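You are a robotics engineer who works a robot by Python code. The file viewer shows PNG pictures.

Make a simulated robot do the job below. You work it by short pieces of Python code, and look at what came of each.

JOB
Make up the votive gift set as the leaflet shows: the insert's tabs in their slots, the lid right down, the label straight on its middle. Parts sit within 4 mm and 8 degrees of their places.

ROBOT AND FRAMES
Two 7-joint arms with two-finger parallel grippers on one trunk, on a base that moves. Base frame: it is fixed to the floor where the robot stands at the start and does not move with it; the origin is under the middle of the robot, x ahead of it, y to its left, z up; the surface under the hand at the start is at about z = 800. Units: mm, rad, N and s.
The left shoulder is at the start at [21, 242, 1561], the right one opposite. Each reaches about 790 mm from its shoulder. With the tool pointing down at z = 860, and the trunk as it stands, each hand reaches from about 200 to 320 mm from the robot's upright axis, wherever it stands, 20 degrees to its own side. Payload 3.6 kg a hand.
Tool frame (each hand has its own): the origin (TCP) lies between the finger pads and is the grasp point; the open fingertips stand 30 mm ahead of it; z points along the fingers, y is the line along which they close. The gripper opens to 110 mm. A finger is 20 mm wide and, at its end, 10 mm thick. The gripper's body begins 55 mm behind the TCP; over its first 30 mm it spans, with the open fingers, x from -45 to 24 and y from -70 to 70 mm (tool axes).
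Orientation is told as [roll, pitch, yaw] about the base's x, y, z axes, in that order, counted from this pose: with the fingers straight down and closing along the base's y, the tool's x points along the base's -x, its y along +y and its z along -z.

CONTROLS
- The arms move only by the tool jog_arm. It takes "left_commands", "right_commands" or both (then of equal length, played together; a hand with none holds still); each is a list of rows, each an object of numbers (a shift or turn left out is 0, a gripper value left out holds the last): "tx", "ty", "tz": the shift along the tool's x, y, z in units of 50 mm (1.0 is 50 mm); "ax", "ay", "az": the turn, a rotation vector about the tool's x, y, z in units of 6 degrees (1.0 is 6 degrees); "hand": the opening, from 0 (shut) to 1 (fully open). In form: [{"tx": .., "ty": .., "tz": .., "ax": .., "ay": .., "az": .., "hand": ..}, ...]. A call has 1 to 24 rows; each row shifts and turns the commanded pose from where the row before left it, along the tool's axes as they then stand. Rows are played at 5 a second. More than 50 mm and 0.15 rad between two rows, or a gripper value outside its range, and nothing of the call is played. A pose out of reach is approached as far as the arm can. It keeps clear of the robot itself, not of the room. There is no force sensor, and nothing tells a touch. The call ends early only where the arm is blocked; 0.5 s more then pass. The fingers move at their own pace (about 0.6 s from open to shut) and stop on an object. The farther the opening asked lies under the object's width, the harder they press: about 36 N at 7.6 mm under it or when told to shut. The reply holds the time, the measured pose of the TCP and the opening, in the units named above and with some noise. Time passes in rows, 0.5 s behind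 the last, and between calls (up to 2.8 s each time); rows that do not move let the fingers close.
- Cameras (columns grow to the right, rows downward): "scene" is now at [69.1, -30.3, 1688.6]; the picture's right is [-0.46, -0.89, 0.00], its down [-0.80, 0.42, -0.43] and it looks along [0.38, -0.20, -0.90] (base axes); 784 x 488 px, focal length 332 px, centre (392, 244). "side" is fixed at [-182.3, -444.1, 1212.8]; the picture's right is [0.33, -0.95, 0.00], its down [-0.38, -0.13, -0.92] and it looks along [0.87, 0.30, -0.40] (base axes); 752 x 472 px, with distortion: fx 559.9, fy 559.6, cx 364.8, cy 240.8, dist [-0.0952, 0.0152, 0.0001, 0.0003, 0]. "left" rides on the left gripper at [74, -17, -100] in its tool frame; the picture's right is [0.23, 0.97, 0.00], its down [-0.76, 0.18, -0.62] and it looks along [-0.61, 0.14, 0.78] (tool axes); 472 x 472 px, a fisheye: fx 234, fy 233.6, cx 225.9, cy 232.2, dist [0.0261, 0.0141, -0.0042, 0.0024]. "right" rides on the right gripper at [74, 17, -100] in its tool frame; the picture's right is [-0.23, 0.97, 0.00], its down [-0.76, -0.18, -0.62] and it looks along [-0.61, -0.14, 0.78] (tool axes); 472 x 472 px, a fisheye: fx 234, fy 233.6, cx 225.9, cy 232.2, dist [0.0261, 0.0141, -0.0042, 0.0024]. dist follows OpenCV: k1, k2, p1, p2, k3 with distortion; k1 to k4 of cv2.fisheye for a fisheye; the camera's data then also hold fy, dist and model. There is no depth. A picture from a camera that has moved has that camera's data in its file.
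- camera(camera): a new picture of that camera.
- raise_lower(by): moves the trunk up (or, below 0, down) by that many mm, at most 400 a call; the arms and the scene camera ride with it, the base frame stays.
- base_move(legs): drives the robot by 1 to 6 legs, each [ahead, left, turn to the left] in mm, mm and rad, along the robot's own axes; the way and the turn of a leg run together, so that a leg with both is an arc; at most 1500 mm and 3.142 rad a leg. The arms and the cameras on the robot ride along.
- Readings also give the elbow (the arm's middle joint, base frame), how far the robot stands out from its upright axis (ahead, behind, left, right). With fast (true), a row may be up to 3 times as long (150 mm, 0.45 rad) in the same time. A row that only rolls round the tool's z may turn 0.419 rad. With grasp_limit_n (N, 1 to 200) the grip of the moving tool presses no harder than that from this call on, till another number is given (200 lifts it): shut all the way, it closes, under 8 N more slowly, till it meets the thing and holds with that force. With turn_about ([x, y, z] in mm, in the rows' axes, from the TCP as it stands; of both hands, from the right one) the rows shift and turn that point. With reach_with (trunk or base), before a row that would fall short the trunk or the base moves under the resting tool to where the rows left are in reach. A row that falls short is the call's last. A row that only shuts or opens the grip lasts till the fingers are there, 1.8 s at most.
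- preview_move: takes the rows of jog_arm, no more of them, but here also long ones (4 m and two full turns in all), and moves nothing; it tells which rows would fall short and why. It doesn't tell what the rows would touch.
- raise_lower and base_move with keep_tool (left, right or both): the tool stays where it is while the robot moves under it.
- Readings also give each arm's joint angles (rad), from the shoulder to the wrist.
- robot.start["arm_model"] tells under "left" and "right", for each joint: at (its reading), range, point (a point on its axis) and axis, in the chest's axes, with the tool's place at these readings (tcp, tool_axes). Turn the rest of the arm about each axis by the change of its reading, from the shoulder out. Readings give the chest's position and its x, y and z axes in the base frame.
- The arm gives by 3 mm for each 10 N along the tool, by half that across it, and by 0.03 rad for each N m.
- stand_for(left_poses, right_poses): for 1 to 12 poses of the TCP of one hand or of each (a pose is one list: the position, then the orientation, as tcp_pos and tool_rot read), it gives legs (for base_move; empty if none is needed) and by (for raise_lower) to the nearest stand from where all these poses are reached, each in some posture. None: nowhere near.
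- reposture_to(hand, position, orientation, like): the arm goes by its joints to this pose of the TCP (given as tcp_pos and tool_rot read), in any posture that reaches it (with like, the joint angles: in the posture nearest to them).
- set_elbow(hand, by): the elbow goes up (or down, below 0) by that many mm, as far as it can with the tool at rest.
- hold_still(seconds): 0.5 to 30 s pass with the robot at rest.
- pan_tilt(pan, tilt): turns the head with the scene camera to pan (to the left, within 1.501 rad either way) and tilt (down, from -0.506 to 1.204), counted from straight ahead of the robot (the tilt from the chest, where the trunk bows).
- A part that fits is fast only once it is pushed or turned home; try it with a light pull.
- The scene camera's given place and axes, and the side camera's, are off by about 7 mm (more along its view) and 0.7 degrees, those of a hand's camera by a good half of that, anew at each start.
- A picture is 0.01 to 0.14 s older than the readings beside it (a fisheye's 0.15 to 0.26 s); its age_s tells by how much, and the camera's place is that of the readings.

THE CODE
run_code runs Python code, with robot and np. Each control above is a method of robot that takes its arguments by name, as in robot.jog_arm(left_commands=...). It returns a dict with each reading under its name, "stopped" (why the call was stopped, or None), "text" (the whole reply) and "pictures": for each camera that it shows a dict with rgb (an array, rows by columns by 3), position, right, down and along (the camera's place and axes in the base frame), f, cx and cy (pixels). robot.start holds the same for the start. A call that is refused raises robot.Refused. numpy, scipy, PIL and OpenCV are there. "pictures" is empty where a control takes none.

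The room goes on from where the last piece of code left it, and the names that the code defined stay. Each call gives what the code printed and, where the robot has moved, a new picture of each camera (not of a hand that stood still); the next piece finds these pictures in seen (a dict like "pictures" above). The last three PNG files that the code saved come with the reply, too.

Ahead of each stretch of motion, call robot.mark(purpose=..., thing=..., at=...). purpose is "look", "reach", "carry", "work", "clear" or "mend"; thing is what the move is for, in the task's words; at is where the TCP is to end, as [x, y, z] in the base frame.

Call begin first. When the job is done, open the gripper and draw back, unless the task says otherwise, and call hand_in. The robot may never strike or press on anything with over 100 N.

Request:
begin()

```text
The code runs in /workdir/runs/start0.
time_s: 0.0
left_tcp_pos: [410.9, 3.5, 1140.5]
left_tool_rot: [0.001, 0.0, 0.0]
left_finger_gap: 109.6
left_joint angles: [0.476, -0.157, -0.628, 1.304, 0.949, -2.222, 1.45]
left_elbow: [181.5, 175.0, 1299.1]
right_tcp_pos: [344.3, -382.3, 1097.1]
right_tool_rot: [-0.001, 0.001, -0.002]
right_finger_gap: 110.0
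right_joint angles: [0.094, 0.08, 0.375, 1.667, 2.386, 2.232, 1.972]
right_elbow: [76.4, -275.7, 1254.9]
trunk travel left (down, up): [-675.0, 89.0]
robot x, y, heading: [4.2, -0.6, -0.001]
stands out: [461.0, 283.0, 303.0, 453.0]
chest position: [1.4, -0.5, 1562.3]
chest axes: [[1.0, 0.0, -0.0022], [0.0, 1.0, 0.0001], [0.0022, -0.0001, 1.0]]
head pan, tilt: [-0.48, 1.122]
at 0 s; pictures: scene, right, left, side
```

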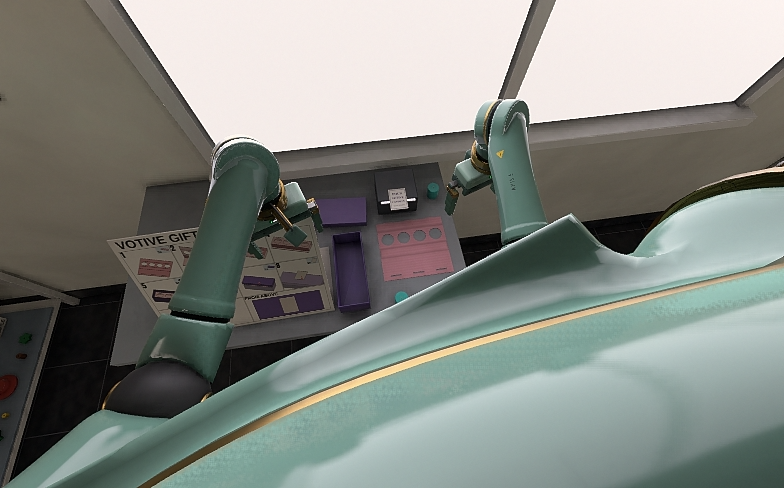

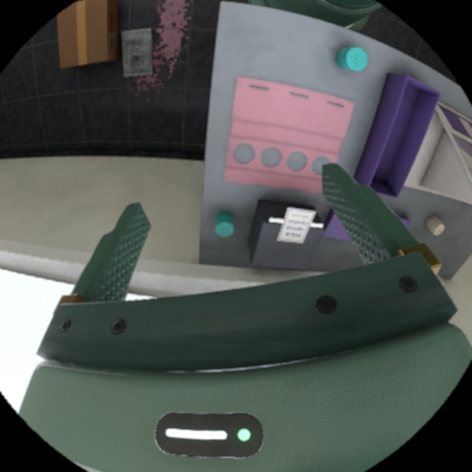

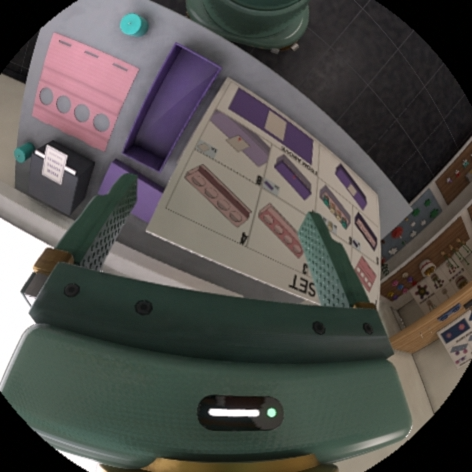

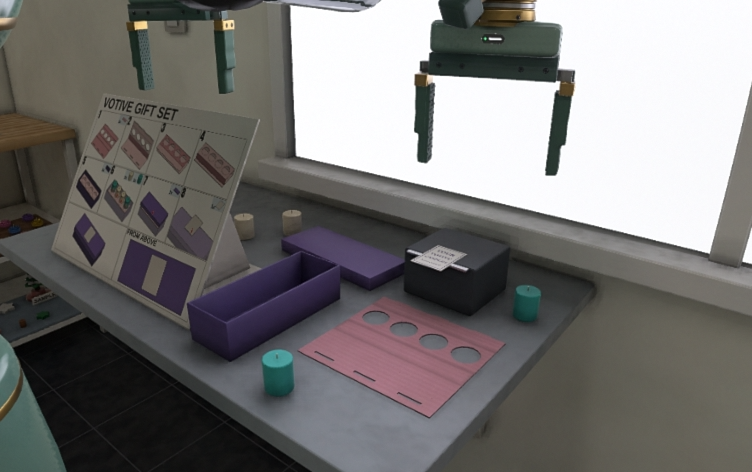

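```python
from PIL import Image
import cv2, os
print(robot.start.keys())
S=robot.start['pictures']
for k,v in S.items():
    print(k,{kk:(vv if kk!='rgb' else vv.shape) for kk,vv in v.items()})
def crop(p,box,s,name):
    im=Image.fromarray(p['rgb'] if isinstance(p,dict) else p).crop(box)
    im=im.resize((int(im.width*s),int(im.height*s)),Image.BICUBIC); im.save(name); 
crop(S['side'],(40,80,280,330),5,'a.png')
crop(S['scene'],(95,160,475,340),4,'b.png')
crop(S['left'],(130,60,400,320),5,'c.png')
print(robot.start['arm_model'])
print(os.getcwd(), os.listdir('.'))
```

```text
dict_keys(['stopped', 'text', 'time_s', 'left_tcp_pos', 'left_tool_rot', 'left_finger_gap', 'left_joint angles', 'left_elbow', 'right_tcp_pos', 'right_tool_rot', 'right_finger_gap', 'right_joint angles', 'right_elbow', 'trunk travel left (down, up)', 'robot x, y, heading', 'stands out', 'chest position', 'chest axes', 'head pan, tilt', 'pictures', 'arm_model'])
scene {'position': array([  69.1,  -30.3, 1688.6]), 'right': array([-0.4623, -0.8867,  0.    ]), 'down': array([-0.7992,  0.4167, -0.4331]), 'along': array([ 0.3841, -0.2002, -0.9013]), 'f': 332.4, 'cx': 392.0, 'cy': 244.0, 'age_s': 0.046, 'rgb': (488, 784, 3)}
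right {'position': array([ 270.9, -364.7, 1197.1]), 'right': array([2.259e-01, 9.742e-01, 3.000e-04]), 'down': array([ 0.762 , -0.1768,  0.6229]), 'along': array([ 0.6068, -0.1405, -0.7823]), 'f': 234.0, 'cx': 225.9, 'cy': 232.2, 'fy': 233.6, 'dist': array([ 0.0261,  0.0141, -0.0042,  0.0024]), 'model': 'fisheye', 'age_s': 0.179, 'rgb': (472, 472, 3)}
left {'position': array([ 337.6,  -14.3, 1240.5]), 'right': array([-2.275e-01,  9.738e-01, -1.000e-04]), 'down': array([0.7621, 0.1781, 0.6224]), 'along': array([ 0.6061,  0.1415, -0.7828]), 'f': 234.0, 'cx': 225.9, 'cy': 232.2, 'fy': 233.6, 'dist': array([ 0.0261,  0.0141, -0.0042,  0.0024]), 'model': 'fisheye', 'age_s': 0.212, 'rgb': (472, 472, 3)}
side {'position': array([-182.3, -444.1, 1212.8]), 'right': array([ 0.3261, -0.9453,  0.    ]), 'down': array([-0.3757, -0.1296, -0.9176]), 'along': array([ 0.8675,  0.2993, -0.3974]), 'f': 559.9, 'cx': 364.8, 'cy': 240.8, 'fy': 559.6, 'dist': array([-0.0952,  0.0152,  0.0001,  0.0003,  0.    ]), 'model': 'radial', 'age_s': 0.052, 'rgb': (472, 752, 3)}
{'left': {'at': [0.4763, -0.15708, -0.62779, 1.30376, 0.94946, -2.22093, 1.45072], 'range': [[-1.15192, 2.96706], [-0.40143, 2.56563], [-2.56563, 2.56563], [0.03491, 2.51327], [-2.86234, 2.86234], [-2.86234, 2.86234], [-3.00197, 3.00197]], 'point': [[19.5, 173.9, 0.2], [19.5, 241.9, 0.2], [61.9, 227.3, -81.9], [180.6, 176.2, -260.4], [259.4, 120.9, -269.6], [410.7, 3.2, -229.4], [410.8, 3.2, -284.4]], 'axis': [[0.0, -1.0, 0.0001], [0.8885, 0.0001, 0.4588], [-0.4531, 0.1565, 0.8776], [-0.58, -0.7994, -0.1569], [-0.7725, 0.6009, -0.2054], [-0.8607, -0.1039, 0.4983], [-0.0021, 0.0, 1.0]], 'slides': [False, False, False, False, False, False, False], 'tcp': [411.1, 3.2, -419.4], 'tool_axes': [[-1.0, -0.0001, -0.0021], [-0.0001, 1.0, 0.0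], [0.0021, 0.0, -1.0]]}, 'right': {'at': [0.09477, 0.07976, 0.37472, 1.66696, 2.38569, 2.2328, 1.97187], 'range': [[-1.15192, 2.96706], [-0.40143, 2.56563], [-2.56563, 2.56563], [0.03491, 2.51327], [-2.86234, 2.86234], [-2.86234, 2.86234], [-3.00197, 3.00197]], 'point': [[19.5, -173.5, 0.3], [19.5, -241.5, 0.3], [28.4, -249.0, -92.6], [76.0, -277.0, -305.9], [165.2, -313.1, -314.8], [343.5, -382.7, -273.2], [343.6, -382.7, -328.2]], 'axis': [[0.0, -1.0, 0.0001], [-0.9955, 0.0, -0.095], [0.0947, -0.0798, -0.9923], [-0.3713, -0.9277, 0.0392], [0.9103, -0.3554, 0.2123], [0.798, 0.3387, -0.4985], [0.0019, 0.0005, -1.0]], 'slides': [False, False, False, False, False, False, False], 'tcp': [343.9, -382.7, -463.2], 'tool_axes': [[-1.0, -0.0005, -0.0018], [-0.0005, 1.0, 0.0005], [0.0019, 0.0005, -1.0]]}}
/workdir/runs/start0 ['now.json', '.link', '.new', 'a.png', '.mark', 'c.png', '.shown', 'printed.txt', 'pics', 'b.png']
at 0 s; pictures: a.png, b.png, c.png
```

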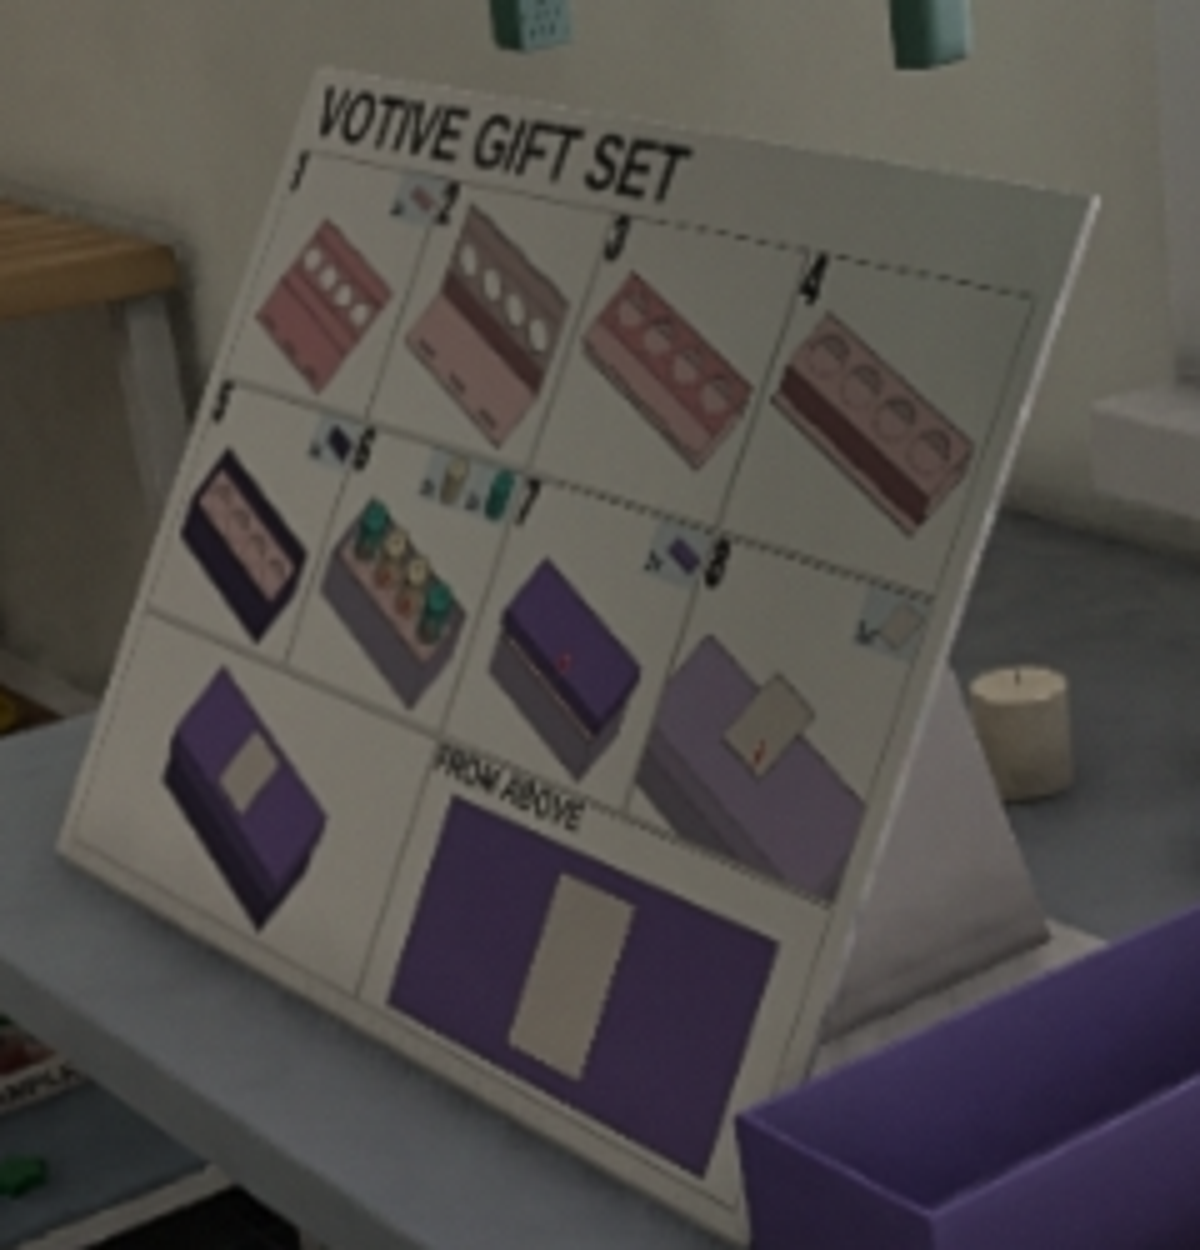

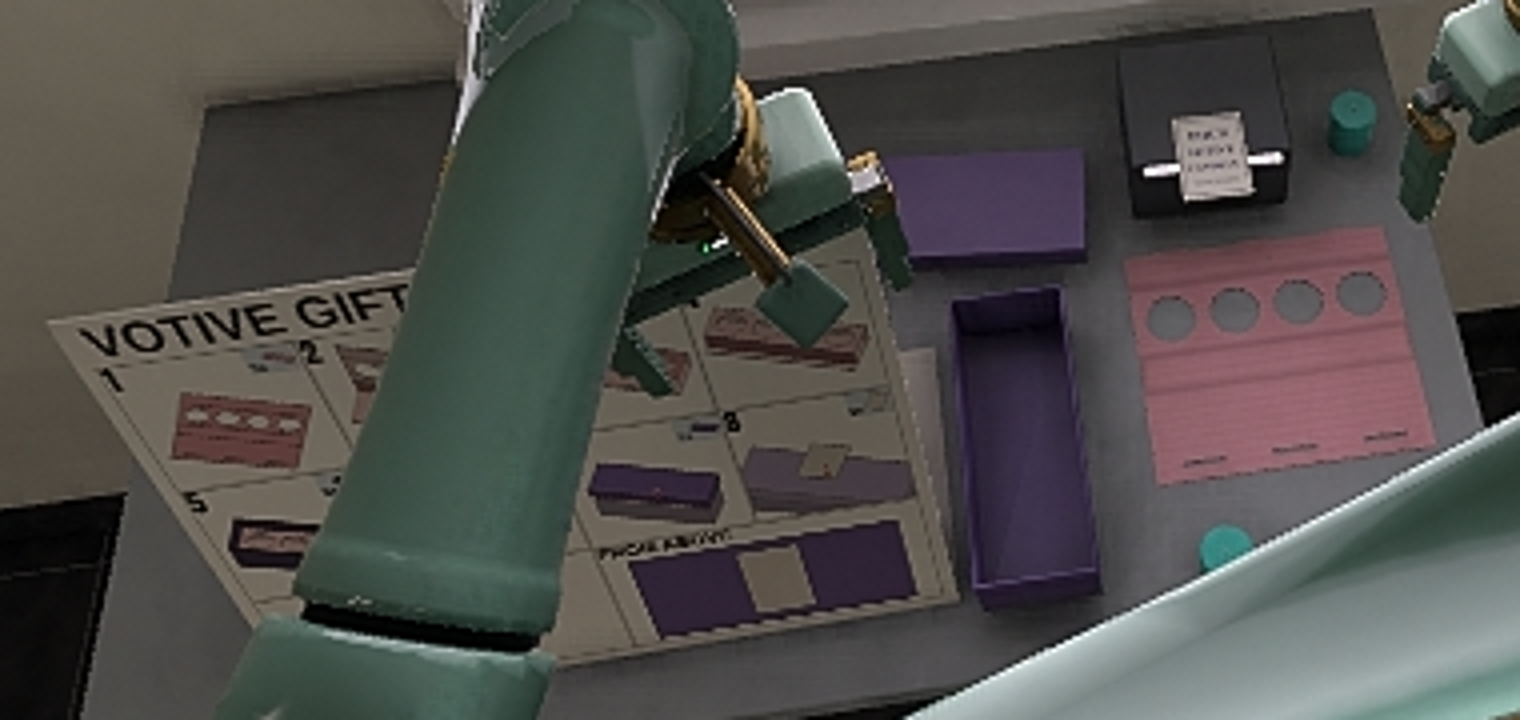

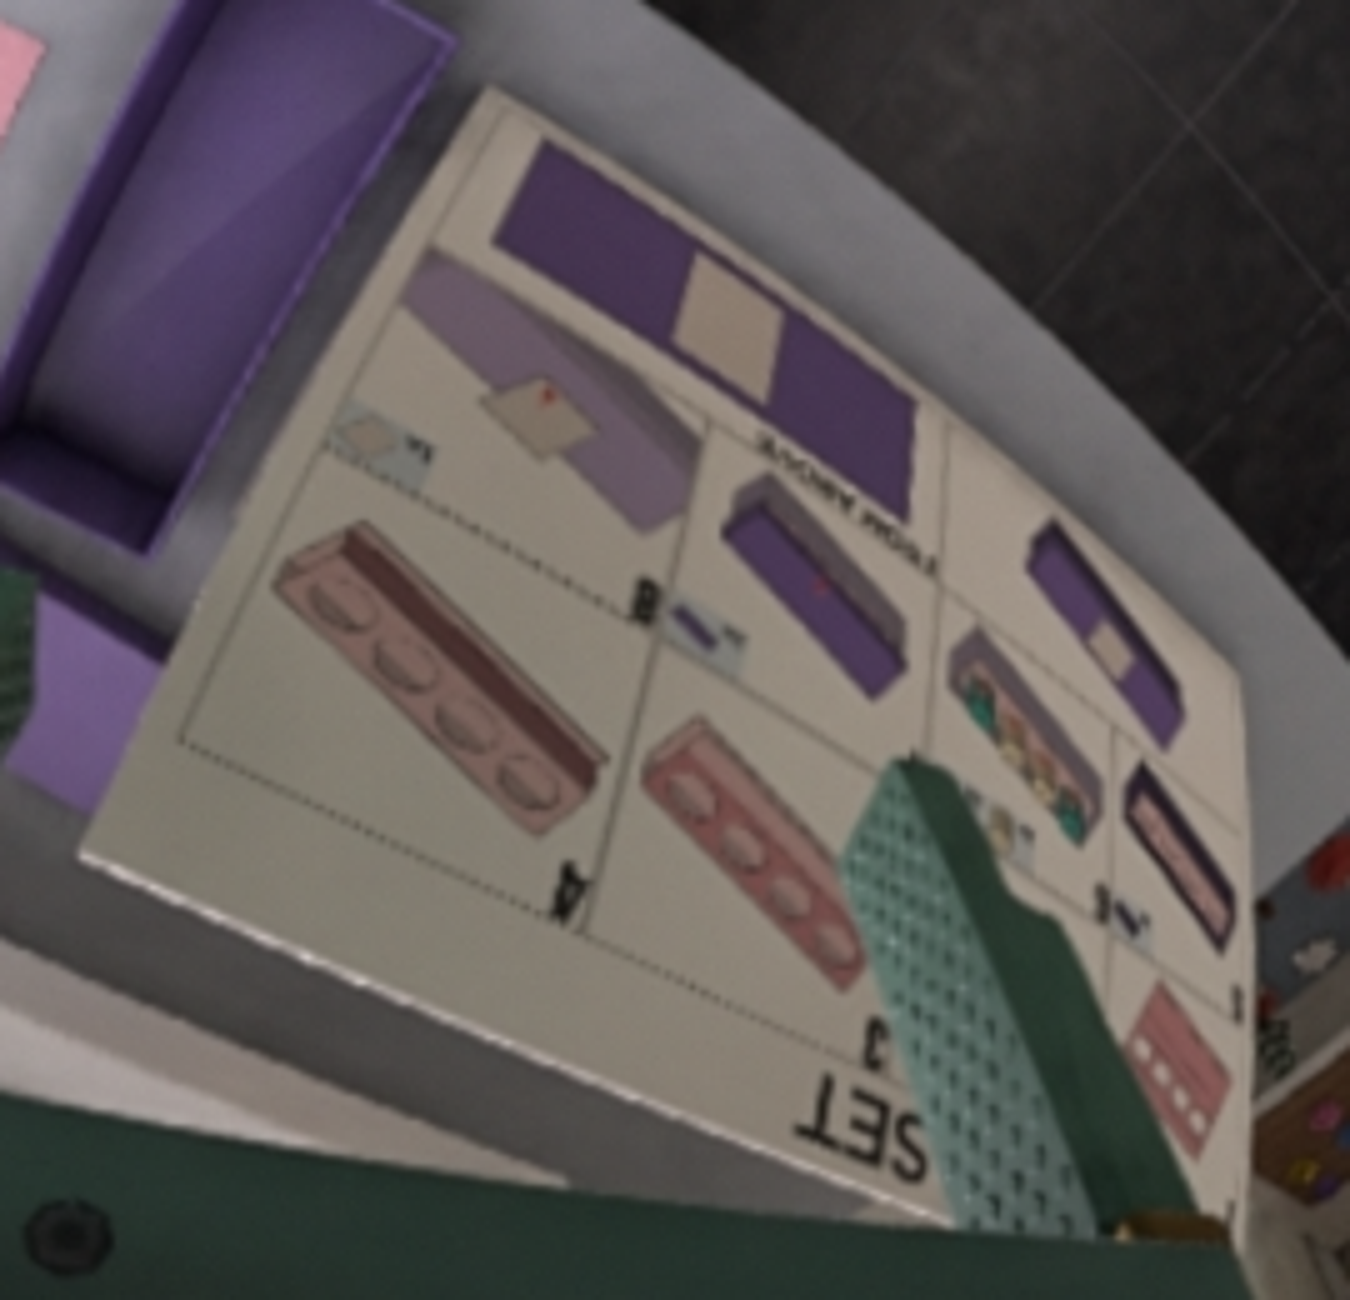

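```python
from scipy.spatial.transform import Rotation as Rot
def camR(p): return np.array([p['right'],p['down'],p['along']],float)
def proj(p,X):
    X=np.asarray(X,float); sh=X.shape[:-1]
    Xc=(X.reshape(-1,3)-p['position'])@camR(p).T
    fx=p['f']; fy=p.get('fy',fx); m=p.get('model')
    if m=='fisheye':
        r=np.hypot(Xc[:,0],Xc[:,1])+1e-9; th=np.arctan2(r,Xc[:,2]); k=p['dist']
        td=th*(1+k[0]*th**2+k[1]*th**4+k[2]*th**6+k[3]*th**8)
        x=Xc[:,0]/r*td; y=Xc[:,1]/r*td
    else:
        x=Xc[:,0]/Xc[:,2]; y=Xc[:,1]/Xc[:,2]
        if m=='radial':
            k1,k2,p1,p2,k3=p['dist']; r2=x*x+y*y; d=1+k1*r2+k2*r2**2+k3*r2**3
            x,y=x*d+2*p1*x*y+p2*(r2+2*x*x), y*d+p1*(r2+2*y*y)+2*p2*x*y
    return np.stack([fx*x+p['cx'],fy*y+p['cy']],-1).reshape(sh+(2,))
def ray(p,uv):
    u,v=uv; fx=p['f']; fy=p.get('fy',fx); m=p.get('model')
    x=(u-p['cx'])/fx; y=(v-p['cy'])/fy
    if m=='fisheye':
        td=np.hypot(x,y)+1e-12; th=td; k=p['dist']
        for i in range(20): th=td/(1+k[0]*th**2+k[1]*th**4+k[2]*th**6+k[3]*th**8)
        d=np.array([x/td*np.sin(th),y/td*np.sin(th),np.cos(th)])
    else:
        if m=='radial':
            k1,k2,p1,p2,k3=p['dist']; x0,y0=x,y
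            for i in range(20):
                r2=x*x+y*y; dd=1+k1*r2+k2*r2**2+k3*r2**3
                x,y=(x0-2*p1*x*y-p2*(r2+2*x*x))/dd,(y0-p1*(r2+2*y*y)-2*p2*x*y)/dd
        d=np.array([x,y,1.]); 
    d=camR(p).T@d
    return d/np.linalg.norm(d)
def onz(p,uv,z):
    d=ray(p,uv); o=np.array(p['position'],float); return o+d*(z-o[2])/d[2]
def tri(obs):
    A=np.zeros((3,3));b=np.zeros(3)
    for p,uv in obs:
        d=ray(p,uv); M=np.eye(3)-np.outer(d,d); A+=M; b+=M@p['position']
    X=np.linalg.solve(A,b)
    return X,[np.round(proj(p,X)-uv,1) for p,uv in obs]
def warp(p,O,U,V,w,h,s):
    # image pixel (i,j) -> O+U*i/s+V*j/s
    i,j=np.meshgrid(np.arange(int(w*s)),np.arange(int(h*s)))
    X=np.array(O,float)+i[...,None]/s*np.array(U,float)+j[...,None]/s*np.array(V,float)
    uv=proj(p,X).astype(np.float32)
    return cv2.remap(np.clip(p['rgb'],0,255).astype(np.uint8),uv[...,0],uv[...,1],cv2.INTER_CUBIC)
def top(p,x0,x1,y0,y1,z,s=3,grid=50,gain=1.0):
    im=warp(p,[x1,y1,z],[0,-1,0],[-1,0,0],y1-y0,x1-x0,s)
    im=np.clip(im*gain,0,255).astype(np.uint8)
    if grid:
        for x in range(int(np.ceil(x0/grid))*grid,int(x1)+1,grid):
            for y in range(int(np.ceil(y0/grid))*grid,int(y1)+1,grid):
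                cv2.drawMarker(im,(int((y1-y)*s),int((x1-x)*s)),(255,255,0),cv2.MARKER_CROSS,7,1)
            cv2.putText(im,str(x),(0,int((x1-x)*s)),0,0.45,(255,255,0),1)
        for y in range(int(np.ceil(y0/grid))*grid,int(y1)+1,grid):
            cv2.putText(im,str(y),(int((y1-y)*s)-10,12),0,0.45,(255,255,0),1)
    return im
def save(im,n): Image.fromarray(im).save(n)
def snap(c,n=6):
    ps=[robot.camera(camera=c)['pictures'][c] for i in range(n)]
    p=dict(ps[-1]); p['rgb']=np.mean([q['rgb'] for q in ps],0).round().astype(np.uint8)
    for k in ['position','right','down','along']: p[k]=np.mean([q[k] for q in ps],0)
    return p
P0={c:snap(c) for c in ['scene','side','left','right']}
save(top(P0['scene'],100,650,-450,200,800,2),'a.png')
save(top(P0['side'],100,650,-450,200,800,2),'b.png')
save(top(P0['right'],100,650,-450,200,800,2),'c.png')
```

```text
at 0 s; pictures: a.png, b.png, c.png
```

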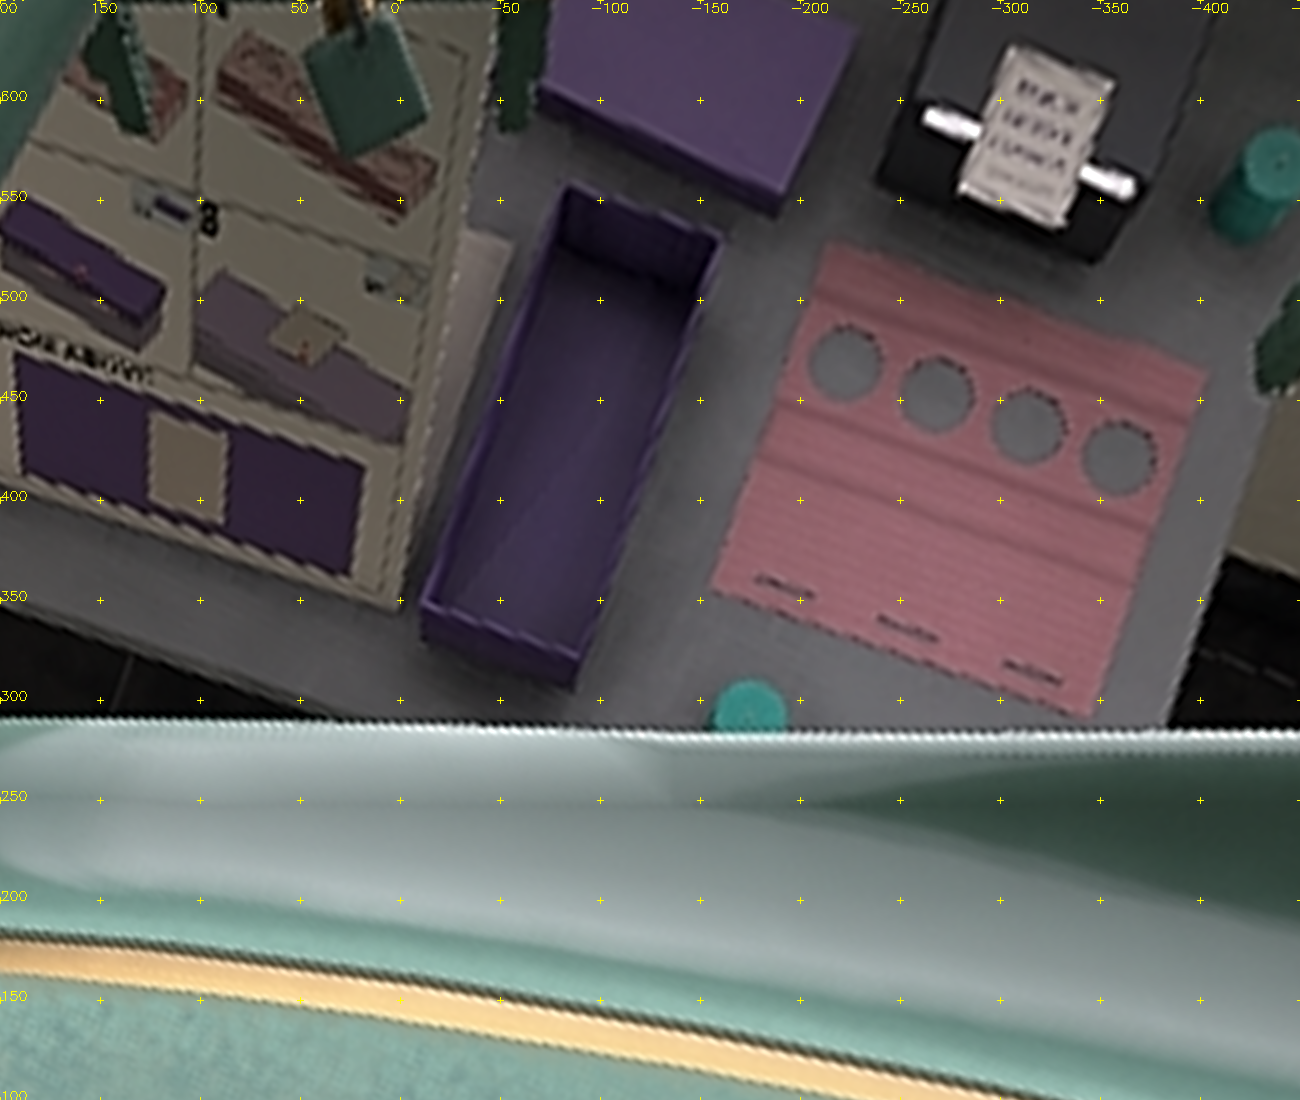

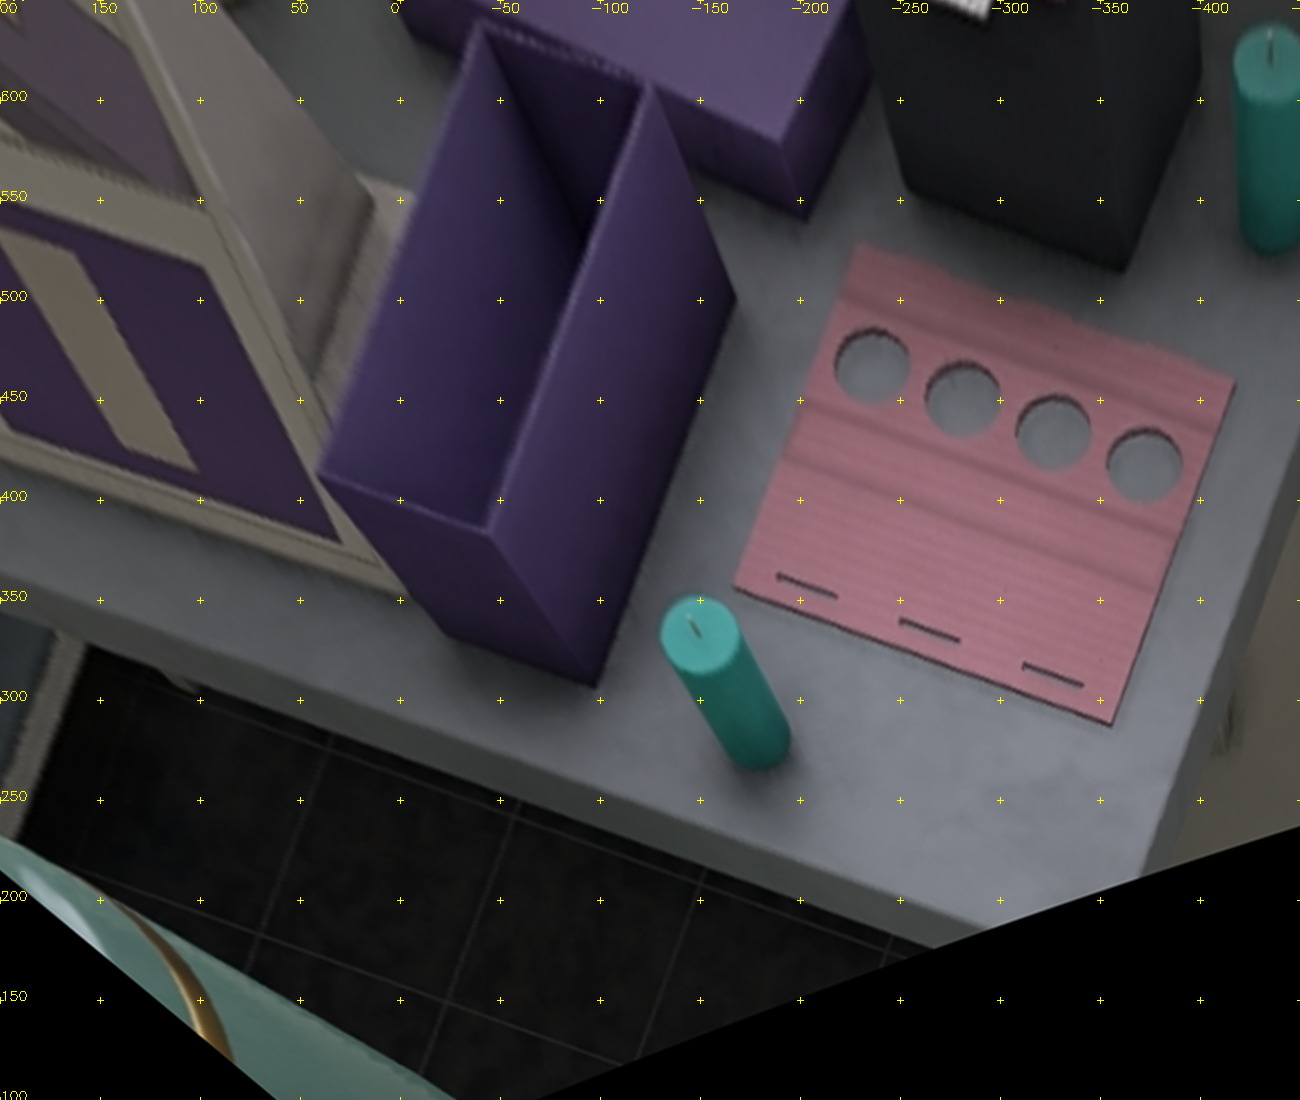

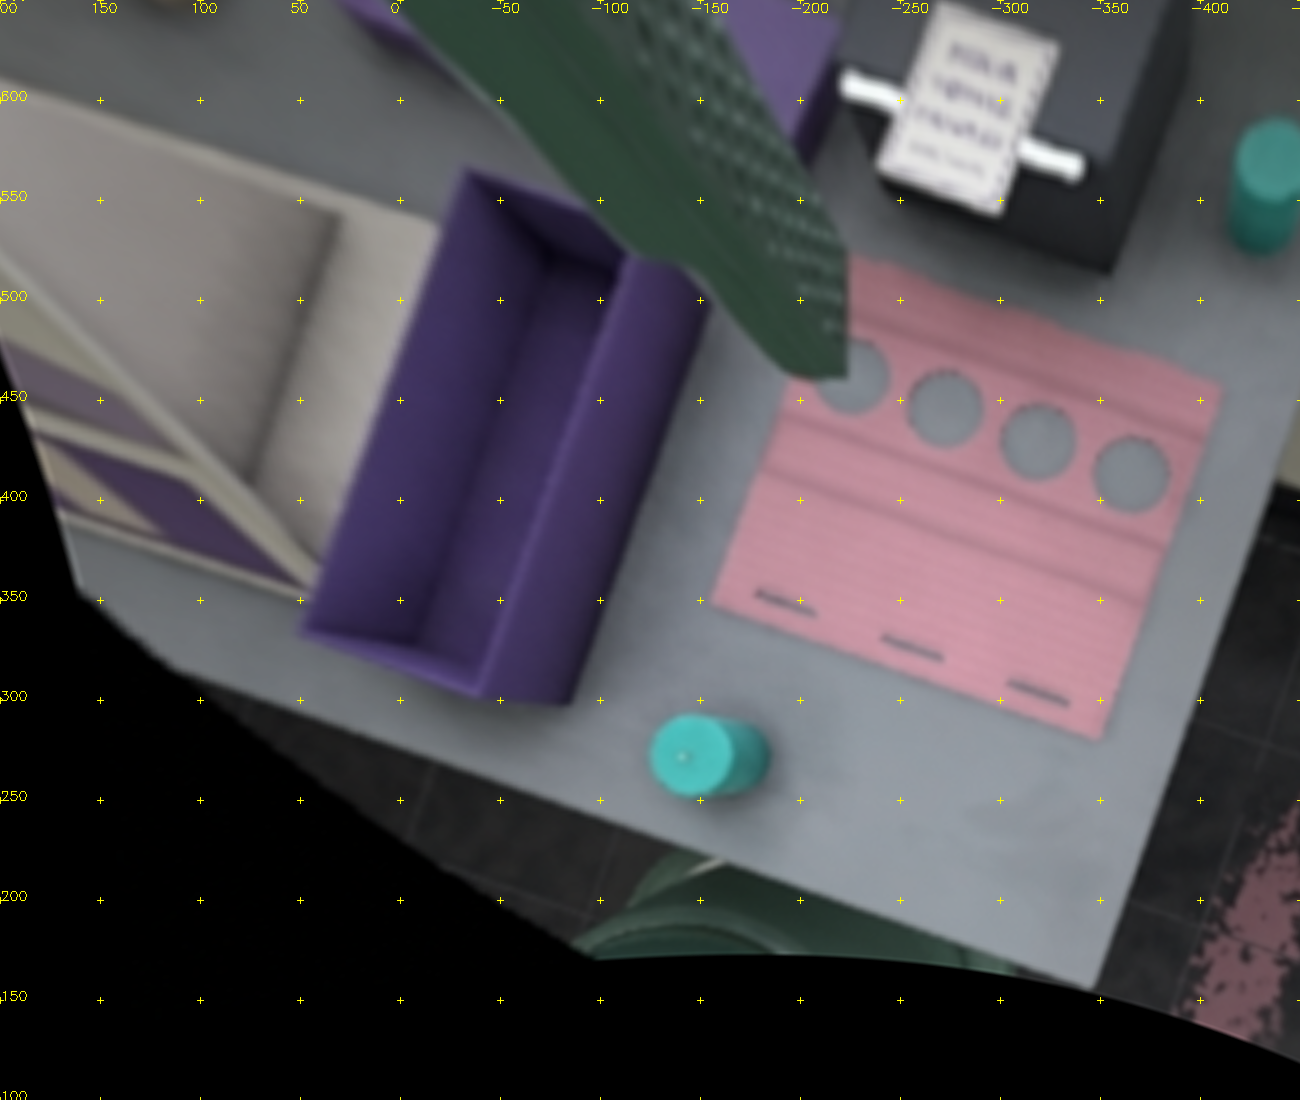

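```python
P0['side']=snap('side',16)
crop(P0['side'],(280,215,560,430),5,'a.png')
# leaflet homography from side
src=np.array([[40+320/5,80+68/5],[40+1097/5,80+197/5],[40+750/5,80+1255/5],[40+55/5,80+852/5]],np.float32)-0.5
Hh=cv2.getPerspectiveTransform(src,np.array([[0,0],[1600,0],[1600,1150],[0,1150]],np.float32))
im=cv2.warpPerspective(P0['side']['rgb'],Hh,(1600,1150),flags=cv2.INTER_CUBIC)
save(np.clip(im*1.8,0,255).astype(np.uint8),'b.png')
crop(P0['left'],(0,0,200,240),6,'c.png')
```

```text
at 0 s; pictures: a.png, b.png, c.png
```

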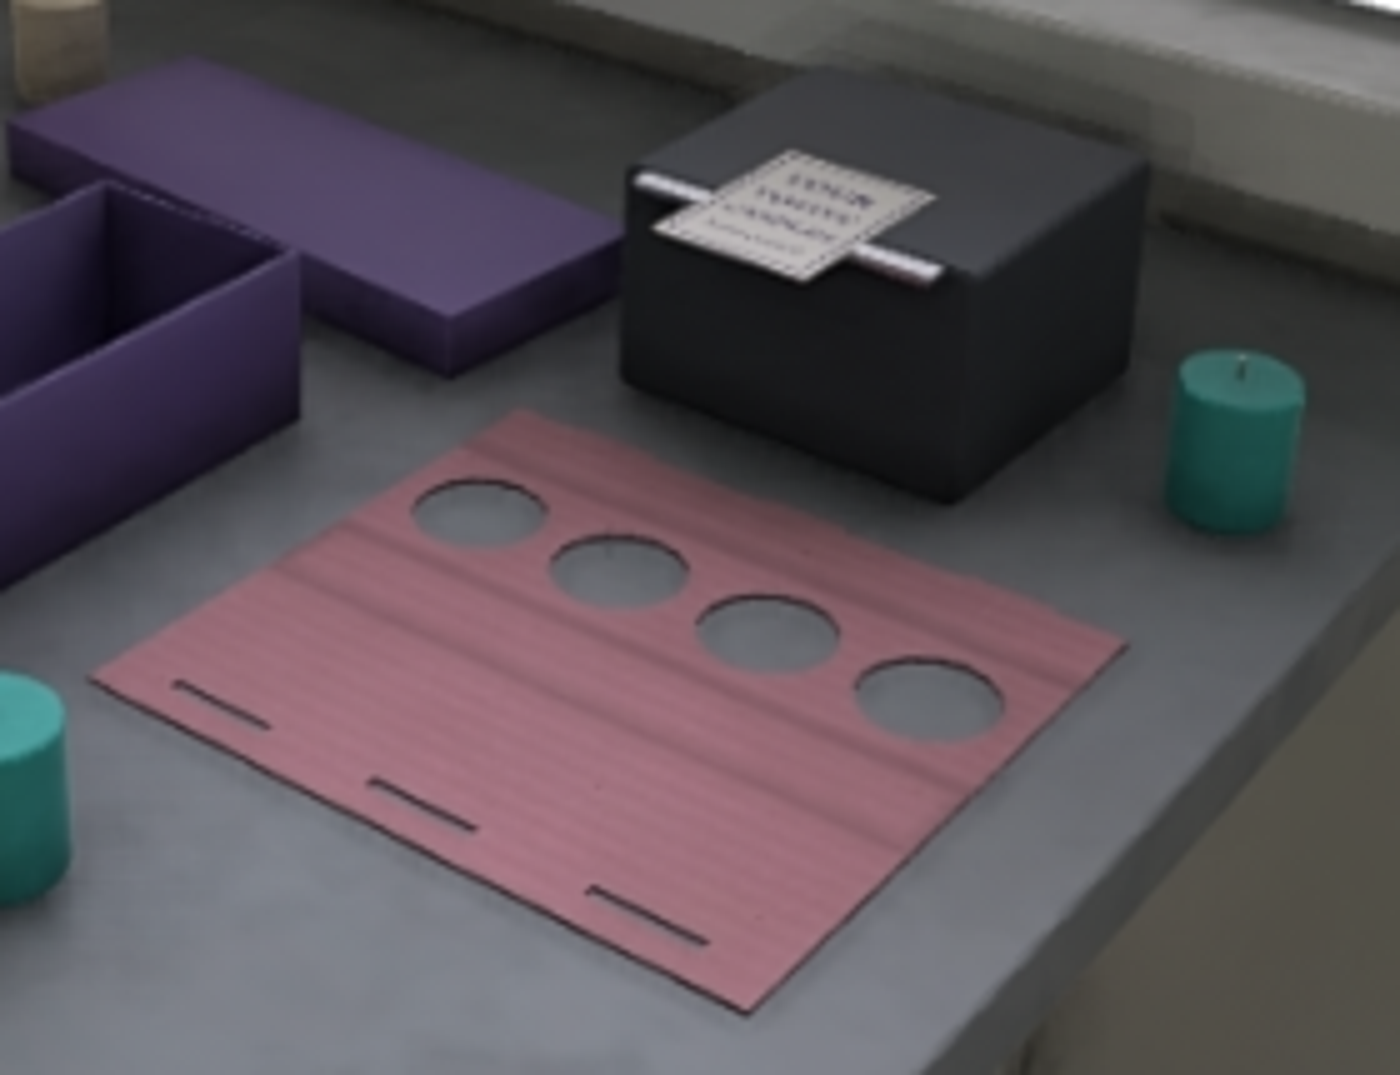

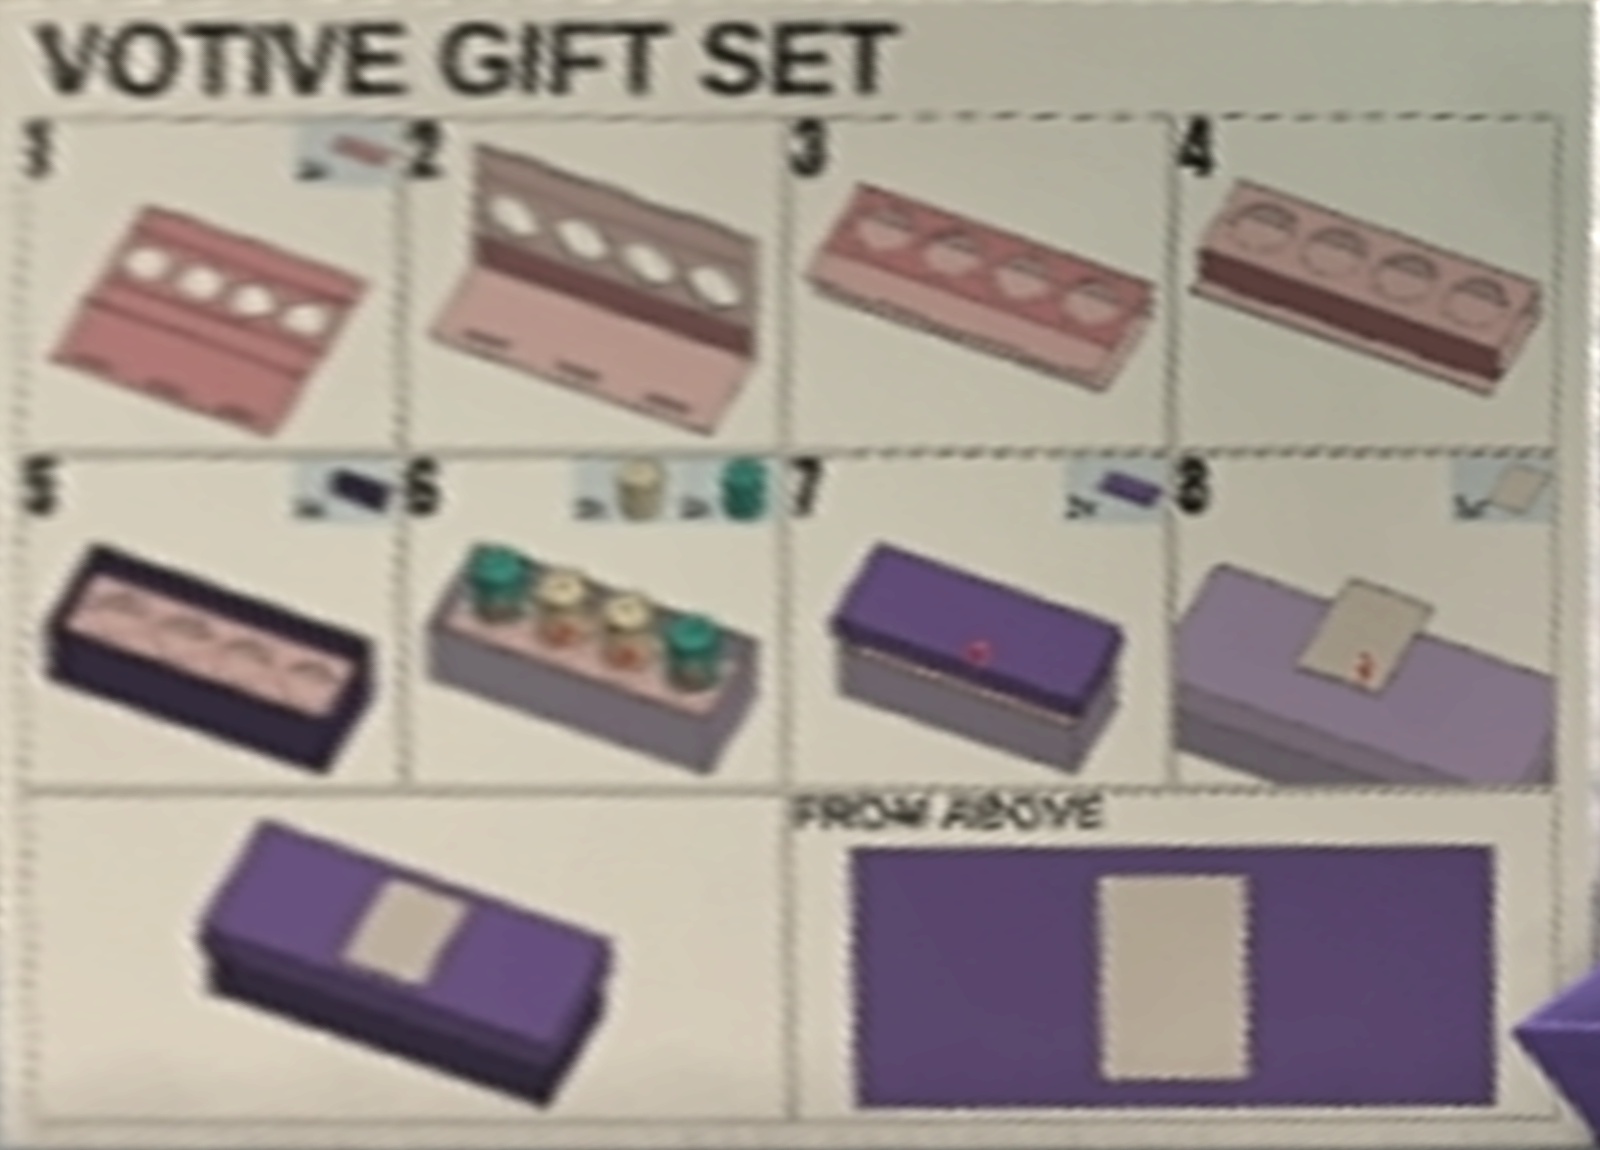

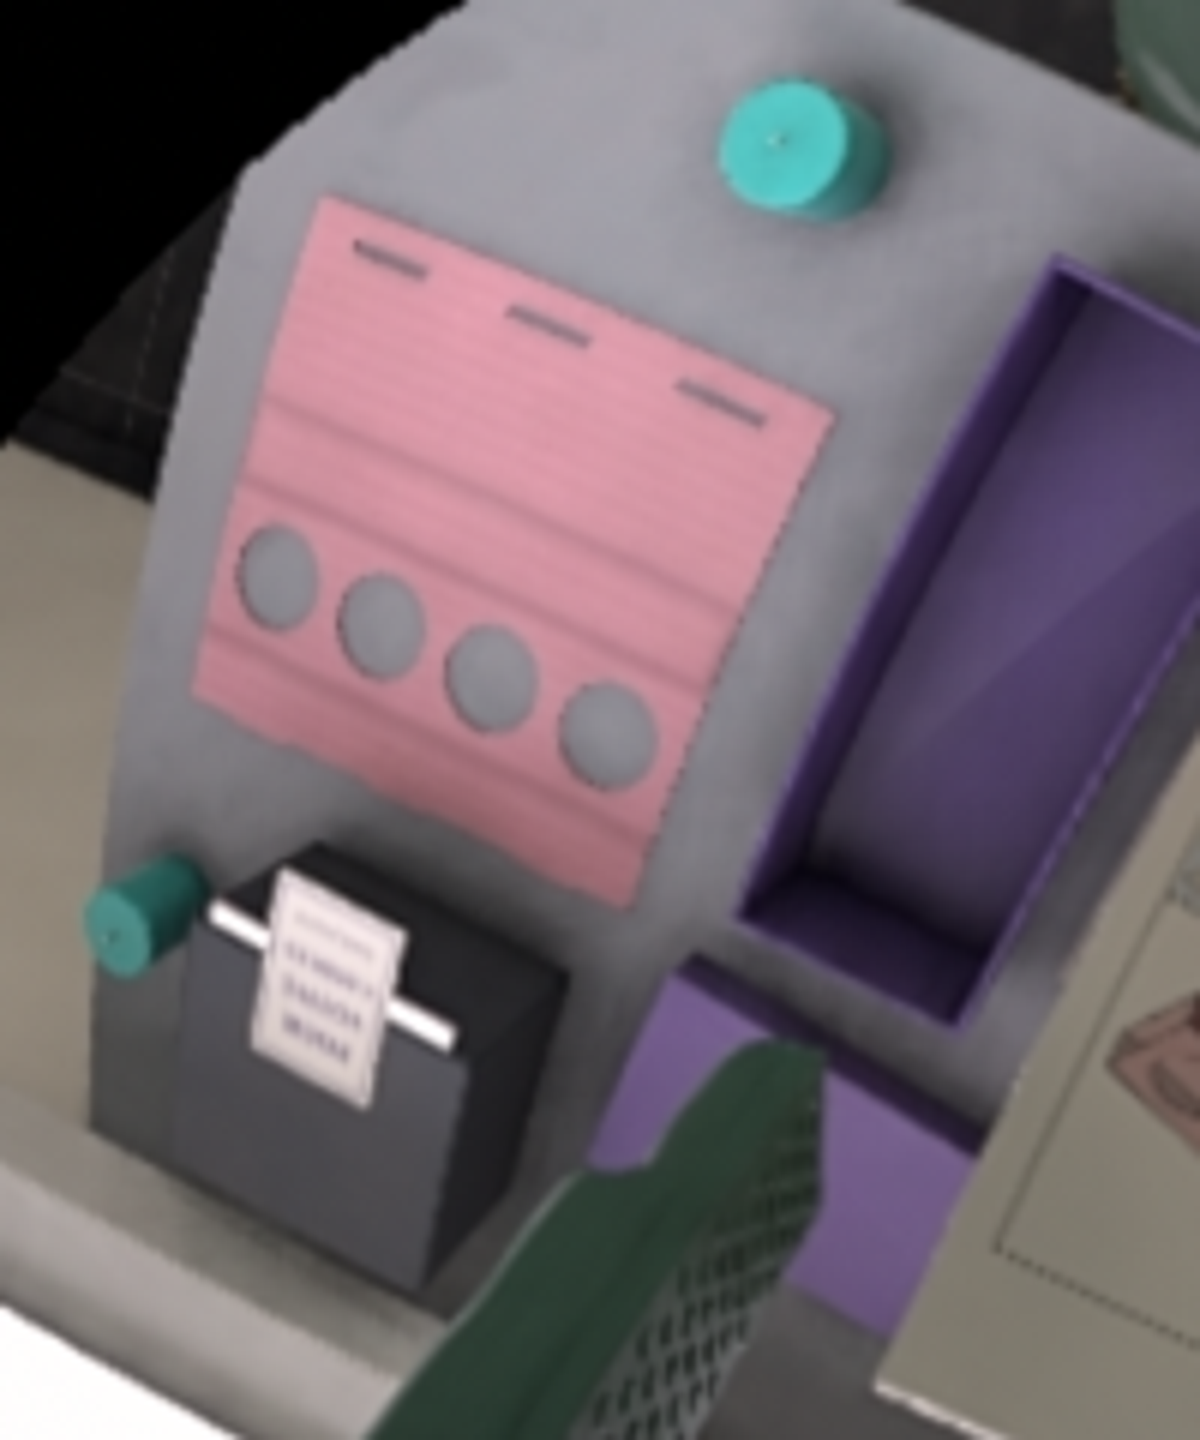

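```python
import time
def cropg(p,box,s,name=None,gain=1.0,step=10):
    x0,y0,x1,y1=box
    i,j=np.meshgrid(np.arange(int((x1-x0)*s)),np.arange(int((y1-y0)*s)))
    im=cv2.remap(p['rgb'],(x0+i/s).astype(np.float32),(y0+j/s).astype(np.float32),cv2.INTER_CUBIC)
    im=np.clip(255*(im/255.)**(1/gain),0,255).astype(np.uint8)
    if name: save(im,name)
    return im
cropg(P0['right'],(190,0,472,290),5,'a.png',1.3)
cropg(P0['side'],(160,90,420,410),5,'b.png',1.4)
cropg(P0['scene'],(290,150,480,330),7,'c.png',1.4)
```

```text
at 0 s; pictures: a.png, b.png, c.png
```

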